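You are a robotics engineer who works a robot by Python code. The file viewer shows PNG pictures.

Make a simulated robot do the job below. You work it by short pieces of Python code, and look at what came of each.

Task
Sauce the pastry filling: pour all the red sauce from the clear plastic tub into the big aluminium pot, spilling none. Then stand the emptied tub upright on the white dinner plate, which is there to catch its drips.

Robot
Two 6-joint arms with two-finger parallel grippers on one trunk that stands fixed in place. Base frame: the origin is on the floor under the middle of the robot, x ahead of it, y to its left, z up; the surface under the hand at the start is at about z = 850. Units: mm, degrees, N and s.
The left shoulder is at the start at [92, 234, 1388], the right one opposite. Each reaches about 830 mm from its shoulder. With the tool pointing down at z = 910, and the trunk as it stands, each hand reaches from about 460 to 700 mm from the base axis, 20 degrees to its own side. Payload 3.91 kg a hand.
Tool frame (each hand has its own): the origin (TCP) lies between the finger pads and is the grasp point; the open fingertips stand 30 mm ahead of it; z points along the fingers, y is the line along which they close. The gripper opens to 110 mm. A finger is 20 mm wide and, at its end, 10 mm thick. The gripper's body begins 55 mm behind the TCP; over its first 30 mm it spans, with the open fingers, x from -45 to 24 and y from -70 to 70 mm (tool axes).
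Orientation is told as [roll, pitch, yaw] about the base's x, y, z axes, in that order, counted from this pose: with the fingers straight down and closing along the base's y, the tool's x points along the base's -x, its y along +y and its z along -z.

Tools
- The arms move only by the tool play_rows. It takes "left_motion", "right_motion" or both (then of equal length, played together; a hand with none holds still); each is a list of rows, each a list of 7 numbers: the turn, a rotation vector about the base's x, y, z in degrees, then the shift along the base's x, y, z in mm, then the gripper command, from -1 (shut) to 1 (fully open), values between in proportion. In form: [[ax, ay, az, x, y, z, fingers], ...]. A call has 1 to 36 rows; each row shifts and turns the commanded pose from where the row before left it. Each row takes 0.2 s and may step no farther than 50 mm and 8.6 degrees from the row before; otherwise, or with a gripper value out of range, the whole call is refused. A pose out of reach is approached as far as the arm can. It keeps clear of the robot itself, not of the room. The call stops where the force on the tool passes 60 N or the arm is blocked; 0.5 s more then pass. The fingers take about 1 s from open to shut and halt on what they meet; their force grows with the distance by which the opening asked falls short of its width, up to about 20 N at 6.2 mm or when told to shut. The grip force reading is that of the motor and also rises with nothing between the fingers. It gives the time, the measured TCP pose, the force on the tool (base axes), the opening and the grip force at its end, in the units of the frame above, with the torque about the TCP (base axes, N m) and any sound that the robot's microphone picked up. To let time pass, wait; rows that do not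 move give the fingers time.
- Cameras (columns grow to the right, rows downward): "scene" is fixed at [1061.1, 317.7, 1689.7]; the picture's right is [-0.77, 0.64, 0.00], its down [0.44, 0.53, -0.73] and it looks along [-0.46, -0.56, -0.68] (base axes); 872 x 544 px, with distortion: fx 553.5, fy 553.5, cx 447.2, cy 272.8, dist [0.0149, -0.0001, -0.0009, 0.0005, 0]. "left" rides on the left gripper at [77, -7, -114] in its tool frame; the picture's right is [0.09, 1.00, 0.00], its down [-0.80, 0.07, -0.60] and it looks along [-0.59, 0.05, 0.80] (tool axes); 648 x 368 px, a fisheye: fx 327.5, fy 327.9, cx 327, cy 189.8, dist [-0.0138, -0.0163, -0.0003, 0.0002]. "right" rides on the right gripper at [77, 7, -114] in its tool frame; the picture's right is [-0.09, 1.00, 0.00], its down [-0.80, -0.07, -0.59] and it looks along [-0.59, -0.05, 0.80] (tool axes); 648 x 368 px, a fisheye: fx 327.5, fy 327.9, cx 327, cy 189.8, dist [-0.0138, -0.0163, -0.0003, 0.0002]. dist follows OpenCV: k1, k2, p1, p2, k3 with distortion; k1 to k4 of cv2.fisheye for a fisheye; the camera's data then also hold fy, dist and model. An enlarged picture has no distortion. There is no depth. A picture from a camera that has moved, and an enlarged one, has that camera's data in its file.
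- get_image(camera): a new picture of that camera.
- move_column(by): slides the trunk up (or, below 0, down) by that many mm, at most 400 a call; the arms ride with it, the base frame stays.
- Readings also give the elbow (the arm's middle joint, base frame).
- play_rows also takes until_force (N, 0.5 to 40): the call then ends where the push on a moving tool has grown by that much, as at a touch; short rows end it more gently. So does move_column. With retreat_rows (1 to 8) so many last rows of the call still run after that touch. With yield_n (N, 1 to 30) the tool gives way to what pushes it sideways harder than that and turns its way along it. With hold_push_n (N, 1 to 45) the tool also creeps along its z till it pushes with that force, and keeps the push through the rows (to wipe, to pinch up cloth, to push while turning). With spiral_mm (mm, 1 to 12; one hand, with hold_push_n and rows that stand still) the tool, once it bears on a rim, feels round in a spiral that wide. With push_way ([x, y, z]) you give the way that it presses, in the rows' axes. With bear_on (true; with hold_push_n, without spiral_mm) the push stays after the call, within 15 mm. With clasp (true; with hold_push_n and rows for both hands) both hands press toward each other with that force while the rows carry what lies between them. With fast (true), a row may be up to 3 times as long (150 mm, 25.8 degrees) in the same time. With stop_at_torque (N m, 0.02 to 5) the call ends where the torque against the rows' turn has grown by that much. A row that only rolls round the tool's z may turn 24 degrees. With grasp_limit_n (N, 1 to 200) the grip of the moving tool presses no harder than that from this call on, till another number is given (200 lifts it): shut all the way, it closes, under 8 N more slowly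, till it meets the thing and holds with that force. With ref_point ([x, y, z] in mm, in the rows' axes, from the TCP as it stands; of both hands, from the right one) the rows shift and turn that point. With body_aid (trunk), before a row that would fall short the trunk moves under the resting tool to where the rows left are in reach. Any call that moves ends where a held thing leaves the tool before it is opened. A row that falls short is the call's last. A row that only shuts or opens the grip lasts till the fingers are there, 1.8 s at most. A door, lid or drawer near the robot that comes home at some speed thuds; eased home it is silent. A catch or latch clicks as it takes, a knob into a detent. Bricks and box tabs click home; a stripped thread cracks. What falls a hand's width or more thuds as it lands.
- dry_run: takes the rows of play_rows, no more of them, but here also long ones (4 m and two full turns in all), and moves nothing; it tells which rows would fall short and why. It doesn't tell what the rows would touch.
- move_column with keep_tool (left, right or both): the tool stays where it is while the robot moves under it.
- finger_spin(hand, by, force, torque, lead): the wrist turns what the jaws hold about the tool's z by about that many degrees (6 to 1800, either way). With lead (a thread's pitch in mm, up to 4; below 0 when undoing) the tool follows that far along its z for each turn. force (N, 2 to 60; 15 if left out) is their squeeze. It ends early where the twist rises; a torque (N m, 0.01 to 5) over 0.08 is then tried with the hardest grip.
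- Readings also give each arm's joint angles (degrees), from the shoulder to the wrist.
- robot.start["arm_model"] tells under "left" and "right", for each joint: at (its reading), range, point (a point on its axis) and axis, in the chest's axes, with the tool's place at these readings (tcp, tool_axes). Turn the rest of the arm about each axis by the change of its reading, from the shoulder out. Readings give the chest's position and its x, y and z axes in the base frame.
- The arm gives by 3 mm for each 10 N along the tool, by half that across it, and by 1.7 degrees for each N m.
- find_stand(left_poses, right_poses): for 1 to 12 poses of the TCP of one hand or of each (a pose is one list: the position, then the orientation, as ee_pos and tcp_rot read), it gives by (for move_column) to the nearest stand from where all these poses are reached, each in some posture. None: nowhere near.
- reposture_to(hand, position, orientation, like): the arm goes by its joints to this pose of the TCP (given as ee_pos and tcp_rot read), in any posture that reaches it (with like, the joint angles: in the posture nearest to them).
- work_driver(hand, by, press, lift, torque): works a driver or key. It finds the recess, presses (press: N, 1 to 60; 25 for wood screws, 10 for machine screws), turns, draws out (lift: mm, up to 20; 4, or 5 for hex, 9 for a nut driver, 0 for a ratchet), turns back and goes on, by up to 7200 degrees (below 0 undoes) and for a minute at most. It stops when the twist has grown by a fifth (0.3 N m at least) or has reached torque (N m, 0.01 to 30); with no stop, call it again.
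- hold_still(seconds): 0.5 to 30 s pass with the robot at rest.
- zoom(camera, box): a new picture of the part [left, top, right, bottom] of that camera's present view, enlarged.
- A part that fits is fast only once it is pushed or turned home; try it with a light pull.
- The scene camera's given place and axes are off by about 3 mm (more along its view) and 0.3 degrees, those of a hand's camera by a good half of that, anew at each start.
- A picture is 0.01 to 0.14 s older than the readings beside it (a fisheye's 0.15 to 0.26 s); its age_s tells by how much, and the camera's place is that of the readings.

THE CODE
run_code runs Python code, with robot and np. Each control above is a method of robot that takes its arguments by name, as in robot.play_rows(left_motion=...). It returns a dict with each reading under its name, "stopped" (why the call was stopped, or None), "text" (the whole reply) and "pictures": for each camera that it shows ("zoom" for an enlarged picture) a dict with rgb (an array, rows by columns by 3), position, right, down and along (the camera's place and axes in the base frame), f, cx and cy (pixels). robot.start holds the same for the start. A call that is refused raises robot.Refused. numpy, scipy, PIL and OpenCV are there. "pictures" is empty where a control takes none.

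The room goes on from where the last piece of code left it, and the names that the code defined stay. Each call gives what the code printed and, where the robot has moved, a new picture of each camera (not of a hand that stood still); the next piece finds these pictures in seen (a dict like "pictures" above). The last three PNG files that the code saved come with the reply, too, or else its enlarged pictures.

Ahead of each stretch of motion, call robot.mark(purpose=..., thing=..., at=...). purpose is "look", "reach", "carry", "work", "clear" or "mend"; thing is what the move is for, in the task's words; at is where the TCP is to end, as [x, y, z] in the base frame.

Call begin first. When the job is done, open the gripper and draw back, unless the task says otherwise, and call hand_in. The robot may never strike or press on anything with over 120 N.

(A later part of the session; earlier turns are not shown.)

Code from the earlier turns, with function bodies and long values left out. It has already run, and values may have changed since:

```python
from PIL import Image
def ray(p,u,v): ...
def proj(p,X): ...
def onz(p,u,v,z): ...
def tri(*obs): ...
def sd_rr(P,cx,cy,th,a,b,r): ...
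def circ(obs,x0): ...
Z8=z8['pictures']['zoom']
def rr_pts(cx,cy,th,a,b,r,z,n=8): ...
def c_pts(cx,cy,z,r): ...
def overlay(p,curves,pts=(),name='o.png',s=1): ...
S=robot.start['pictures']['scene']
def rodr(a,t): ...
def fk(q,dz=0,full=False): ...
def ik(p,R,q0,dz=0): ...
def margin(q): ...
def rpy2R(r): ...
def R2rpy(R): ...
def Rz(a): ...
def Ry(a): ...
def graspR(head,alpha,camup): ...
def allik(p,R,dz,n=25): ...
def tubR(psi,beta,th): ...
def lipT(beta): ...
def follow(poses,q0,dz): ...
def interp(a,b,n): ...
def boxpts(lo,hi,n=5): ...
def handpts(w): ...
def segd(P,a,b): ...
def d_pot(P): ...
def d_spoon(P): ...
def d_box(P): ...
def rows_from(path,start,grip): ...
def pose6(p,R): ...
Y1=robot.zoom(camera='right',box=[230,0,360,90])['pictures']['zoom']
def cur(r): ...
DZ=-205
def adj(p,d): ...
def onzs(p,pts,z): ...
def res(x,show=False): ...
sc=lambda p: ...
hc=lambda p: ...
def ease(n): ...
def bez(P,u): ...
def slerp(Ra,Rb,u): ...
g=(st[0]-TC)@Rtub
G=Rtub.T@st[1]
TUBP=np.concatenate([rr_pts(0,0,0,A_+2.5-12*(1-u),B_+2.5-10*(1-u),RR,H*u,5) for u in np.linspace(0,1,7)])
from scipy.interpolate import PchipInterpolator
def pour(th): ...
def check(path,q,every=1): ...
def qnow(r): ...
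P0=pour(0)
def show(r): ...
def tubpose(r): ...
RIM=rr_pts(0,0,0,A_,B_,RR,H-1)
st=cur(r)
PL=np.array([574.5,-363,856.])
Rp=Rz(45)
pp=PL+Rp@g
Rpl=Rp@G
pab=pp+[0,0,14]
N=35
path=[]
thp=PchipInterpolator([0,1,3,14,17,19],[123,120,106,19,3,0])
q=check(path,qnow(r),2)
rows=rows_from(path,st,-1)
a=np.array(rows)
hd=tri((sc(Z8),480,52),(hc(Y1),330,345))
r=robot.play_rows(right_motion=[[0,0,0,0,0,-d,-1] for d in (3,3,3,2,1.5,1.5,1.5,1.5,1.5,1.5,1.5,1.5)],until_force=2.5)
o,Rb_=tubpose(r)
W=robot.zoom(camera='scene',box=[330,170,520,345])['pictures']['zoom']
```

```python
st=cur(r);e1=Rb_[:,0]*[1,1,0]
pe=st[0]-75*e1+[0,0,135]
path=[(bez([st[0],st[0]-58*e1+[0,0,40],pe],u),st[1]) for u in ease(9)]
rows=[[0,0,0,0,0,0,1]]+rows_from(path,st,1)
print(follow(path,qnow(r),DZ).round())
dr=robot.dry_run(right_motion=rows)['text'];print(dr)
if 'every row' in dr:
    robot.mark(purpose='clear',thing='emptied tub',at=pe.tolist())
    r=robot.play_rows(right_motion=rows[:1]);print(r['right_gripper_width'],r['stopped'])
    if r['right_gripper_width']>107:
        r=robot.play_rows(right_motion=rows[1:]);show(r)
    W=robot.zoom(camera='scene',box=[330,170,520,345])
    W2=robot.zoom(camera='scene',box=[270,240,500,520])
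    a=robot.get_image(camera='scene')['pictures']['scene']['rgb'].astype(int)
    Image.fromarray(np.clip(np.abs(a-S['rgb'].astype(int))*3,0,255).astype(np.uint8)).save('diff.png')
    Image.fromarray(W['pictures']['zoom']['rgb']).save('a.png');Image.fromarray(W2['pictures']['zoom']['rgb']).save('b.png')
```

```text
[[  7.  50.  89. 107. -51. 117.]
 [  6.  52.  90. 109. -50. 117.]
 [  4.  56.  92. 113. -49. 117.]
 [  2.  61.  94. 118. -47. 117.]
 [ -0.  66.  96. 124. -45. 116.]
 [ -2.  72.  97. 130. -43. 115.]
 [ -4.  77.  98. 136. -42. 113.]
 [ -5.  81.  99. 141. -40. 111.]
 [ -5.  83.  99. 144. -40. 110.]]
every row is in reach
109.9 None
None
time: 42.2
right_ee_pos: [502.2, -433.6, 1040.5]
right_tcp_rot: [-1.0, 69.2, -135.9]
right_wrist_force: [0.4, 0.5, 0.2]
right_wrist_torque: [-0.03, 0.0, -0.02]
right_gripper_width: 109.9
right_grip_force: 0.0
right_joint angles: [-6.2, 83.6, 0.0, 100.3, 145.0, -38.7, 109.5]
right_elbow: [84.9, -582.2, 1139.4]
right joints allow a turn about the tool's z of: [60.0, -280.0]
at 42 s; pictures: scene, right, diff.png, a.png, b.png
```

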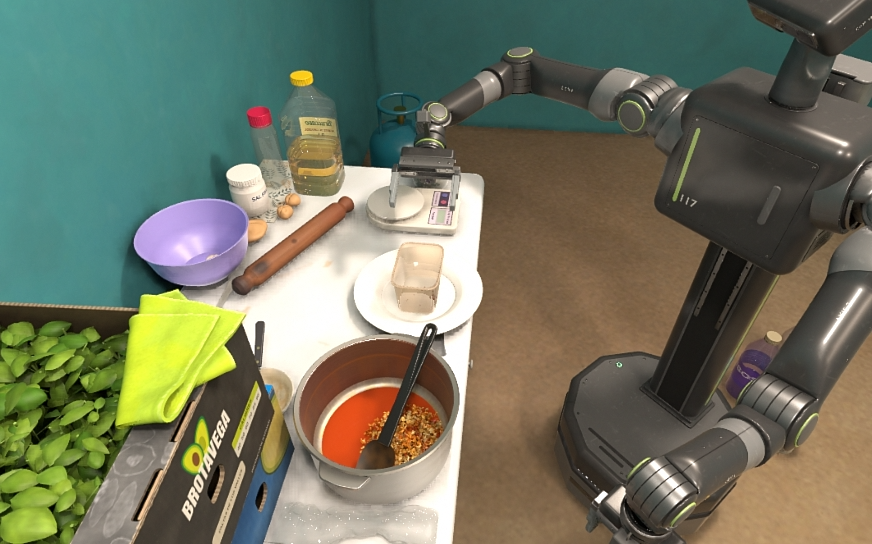

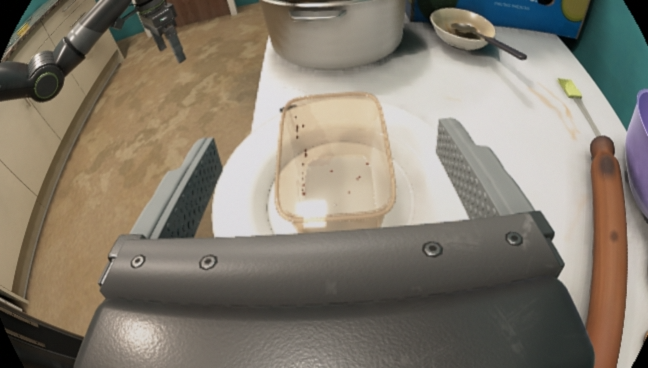

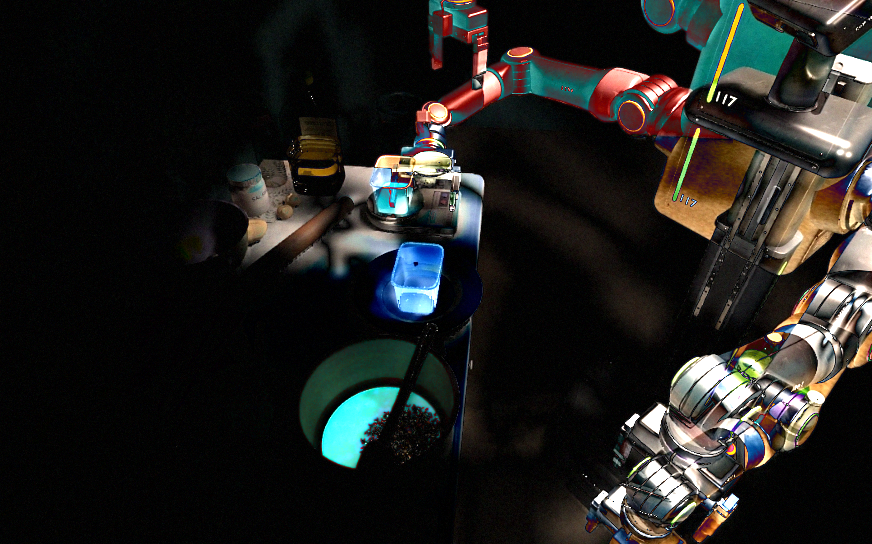

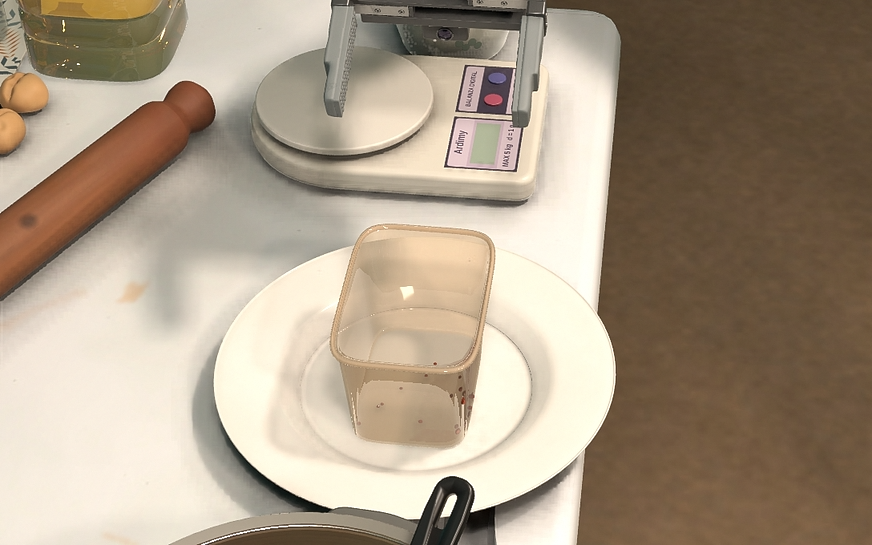

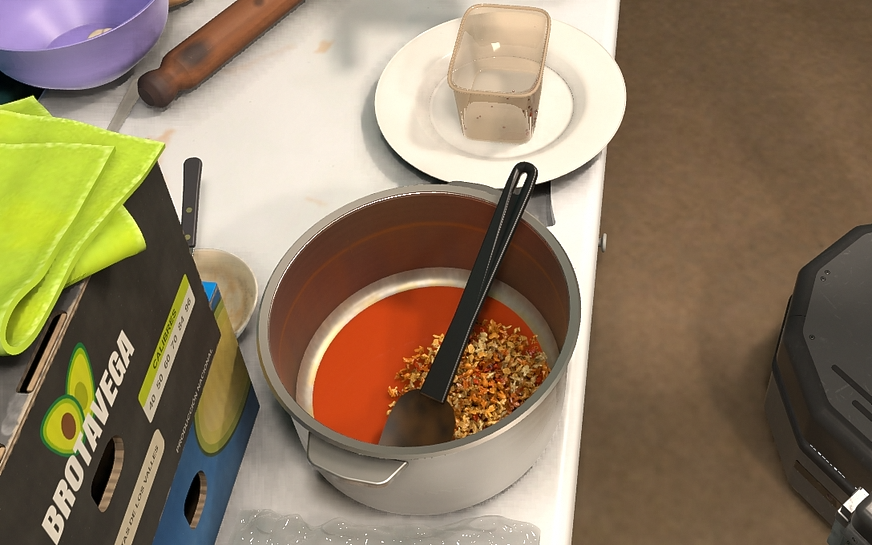

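Request:
hand_in()

```text
Handed in.
```

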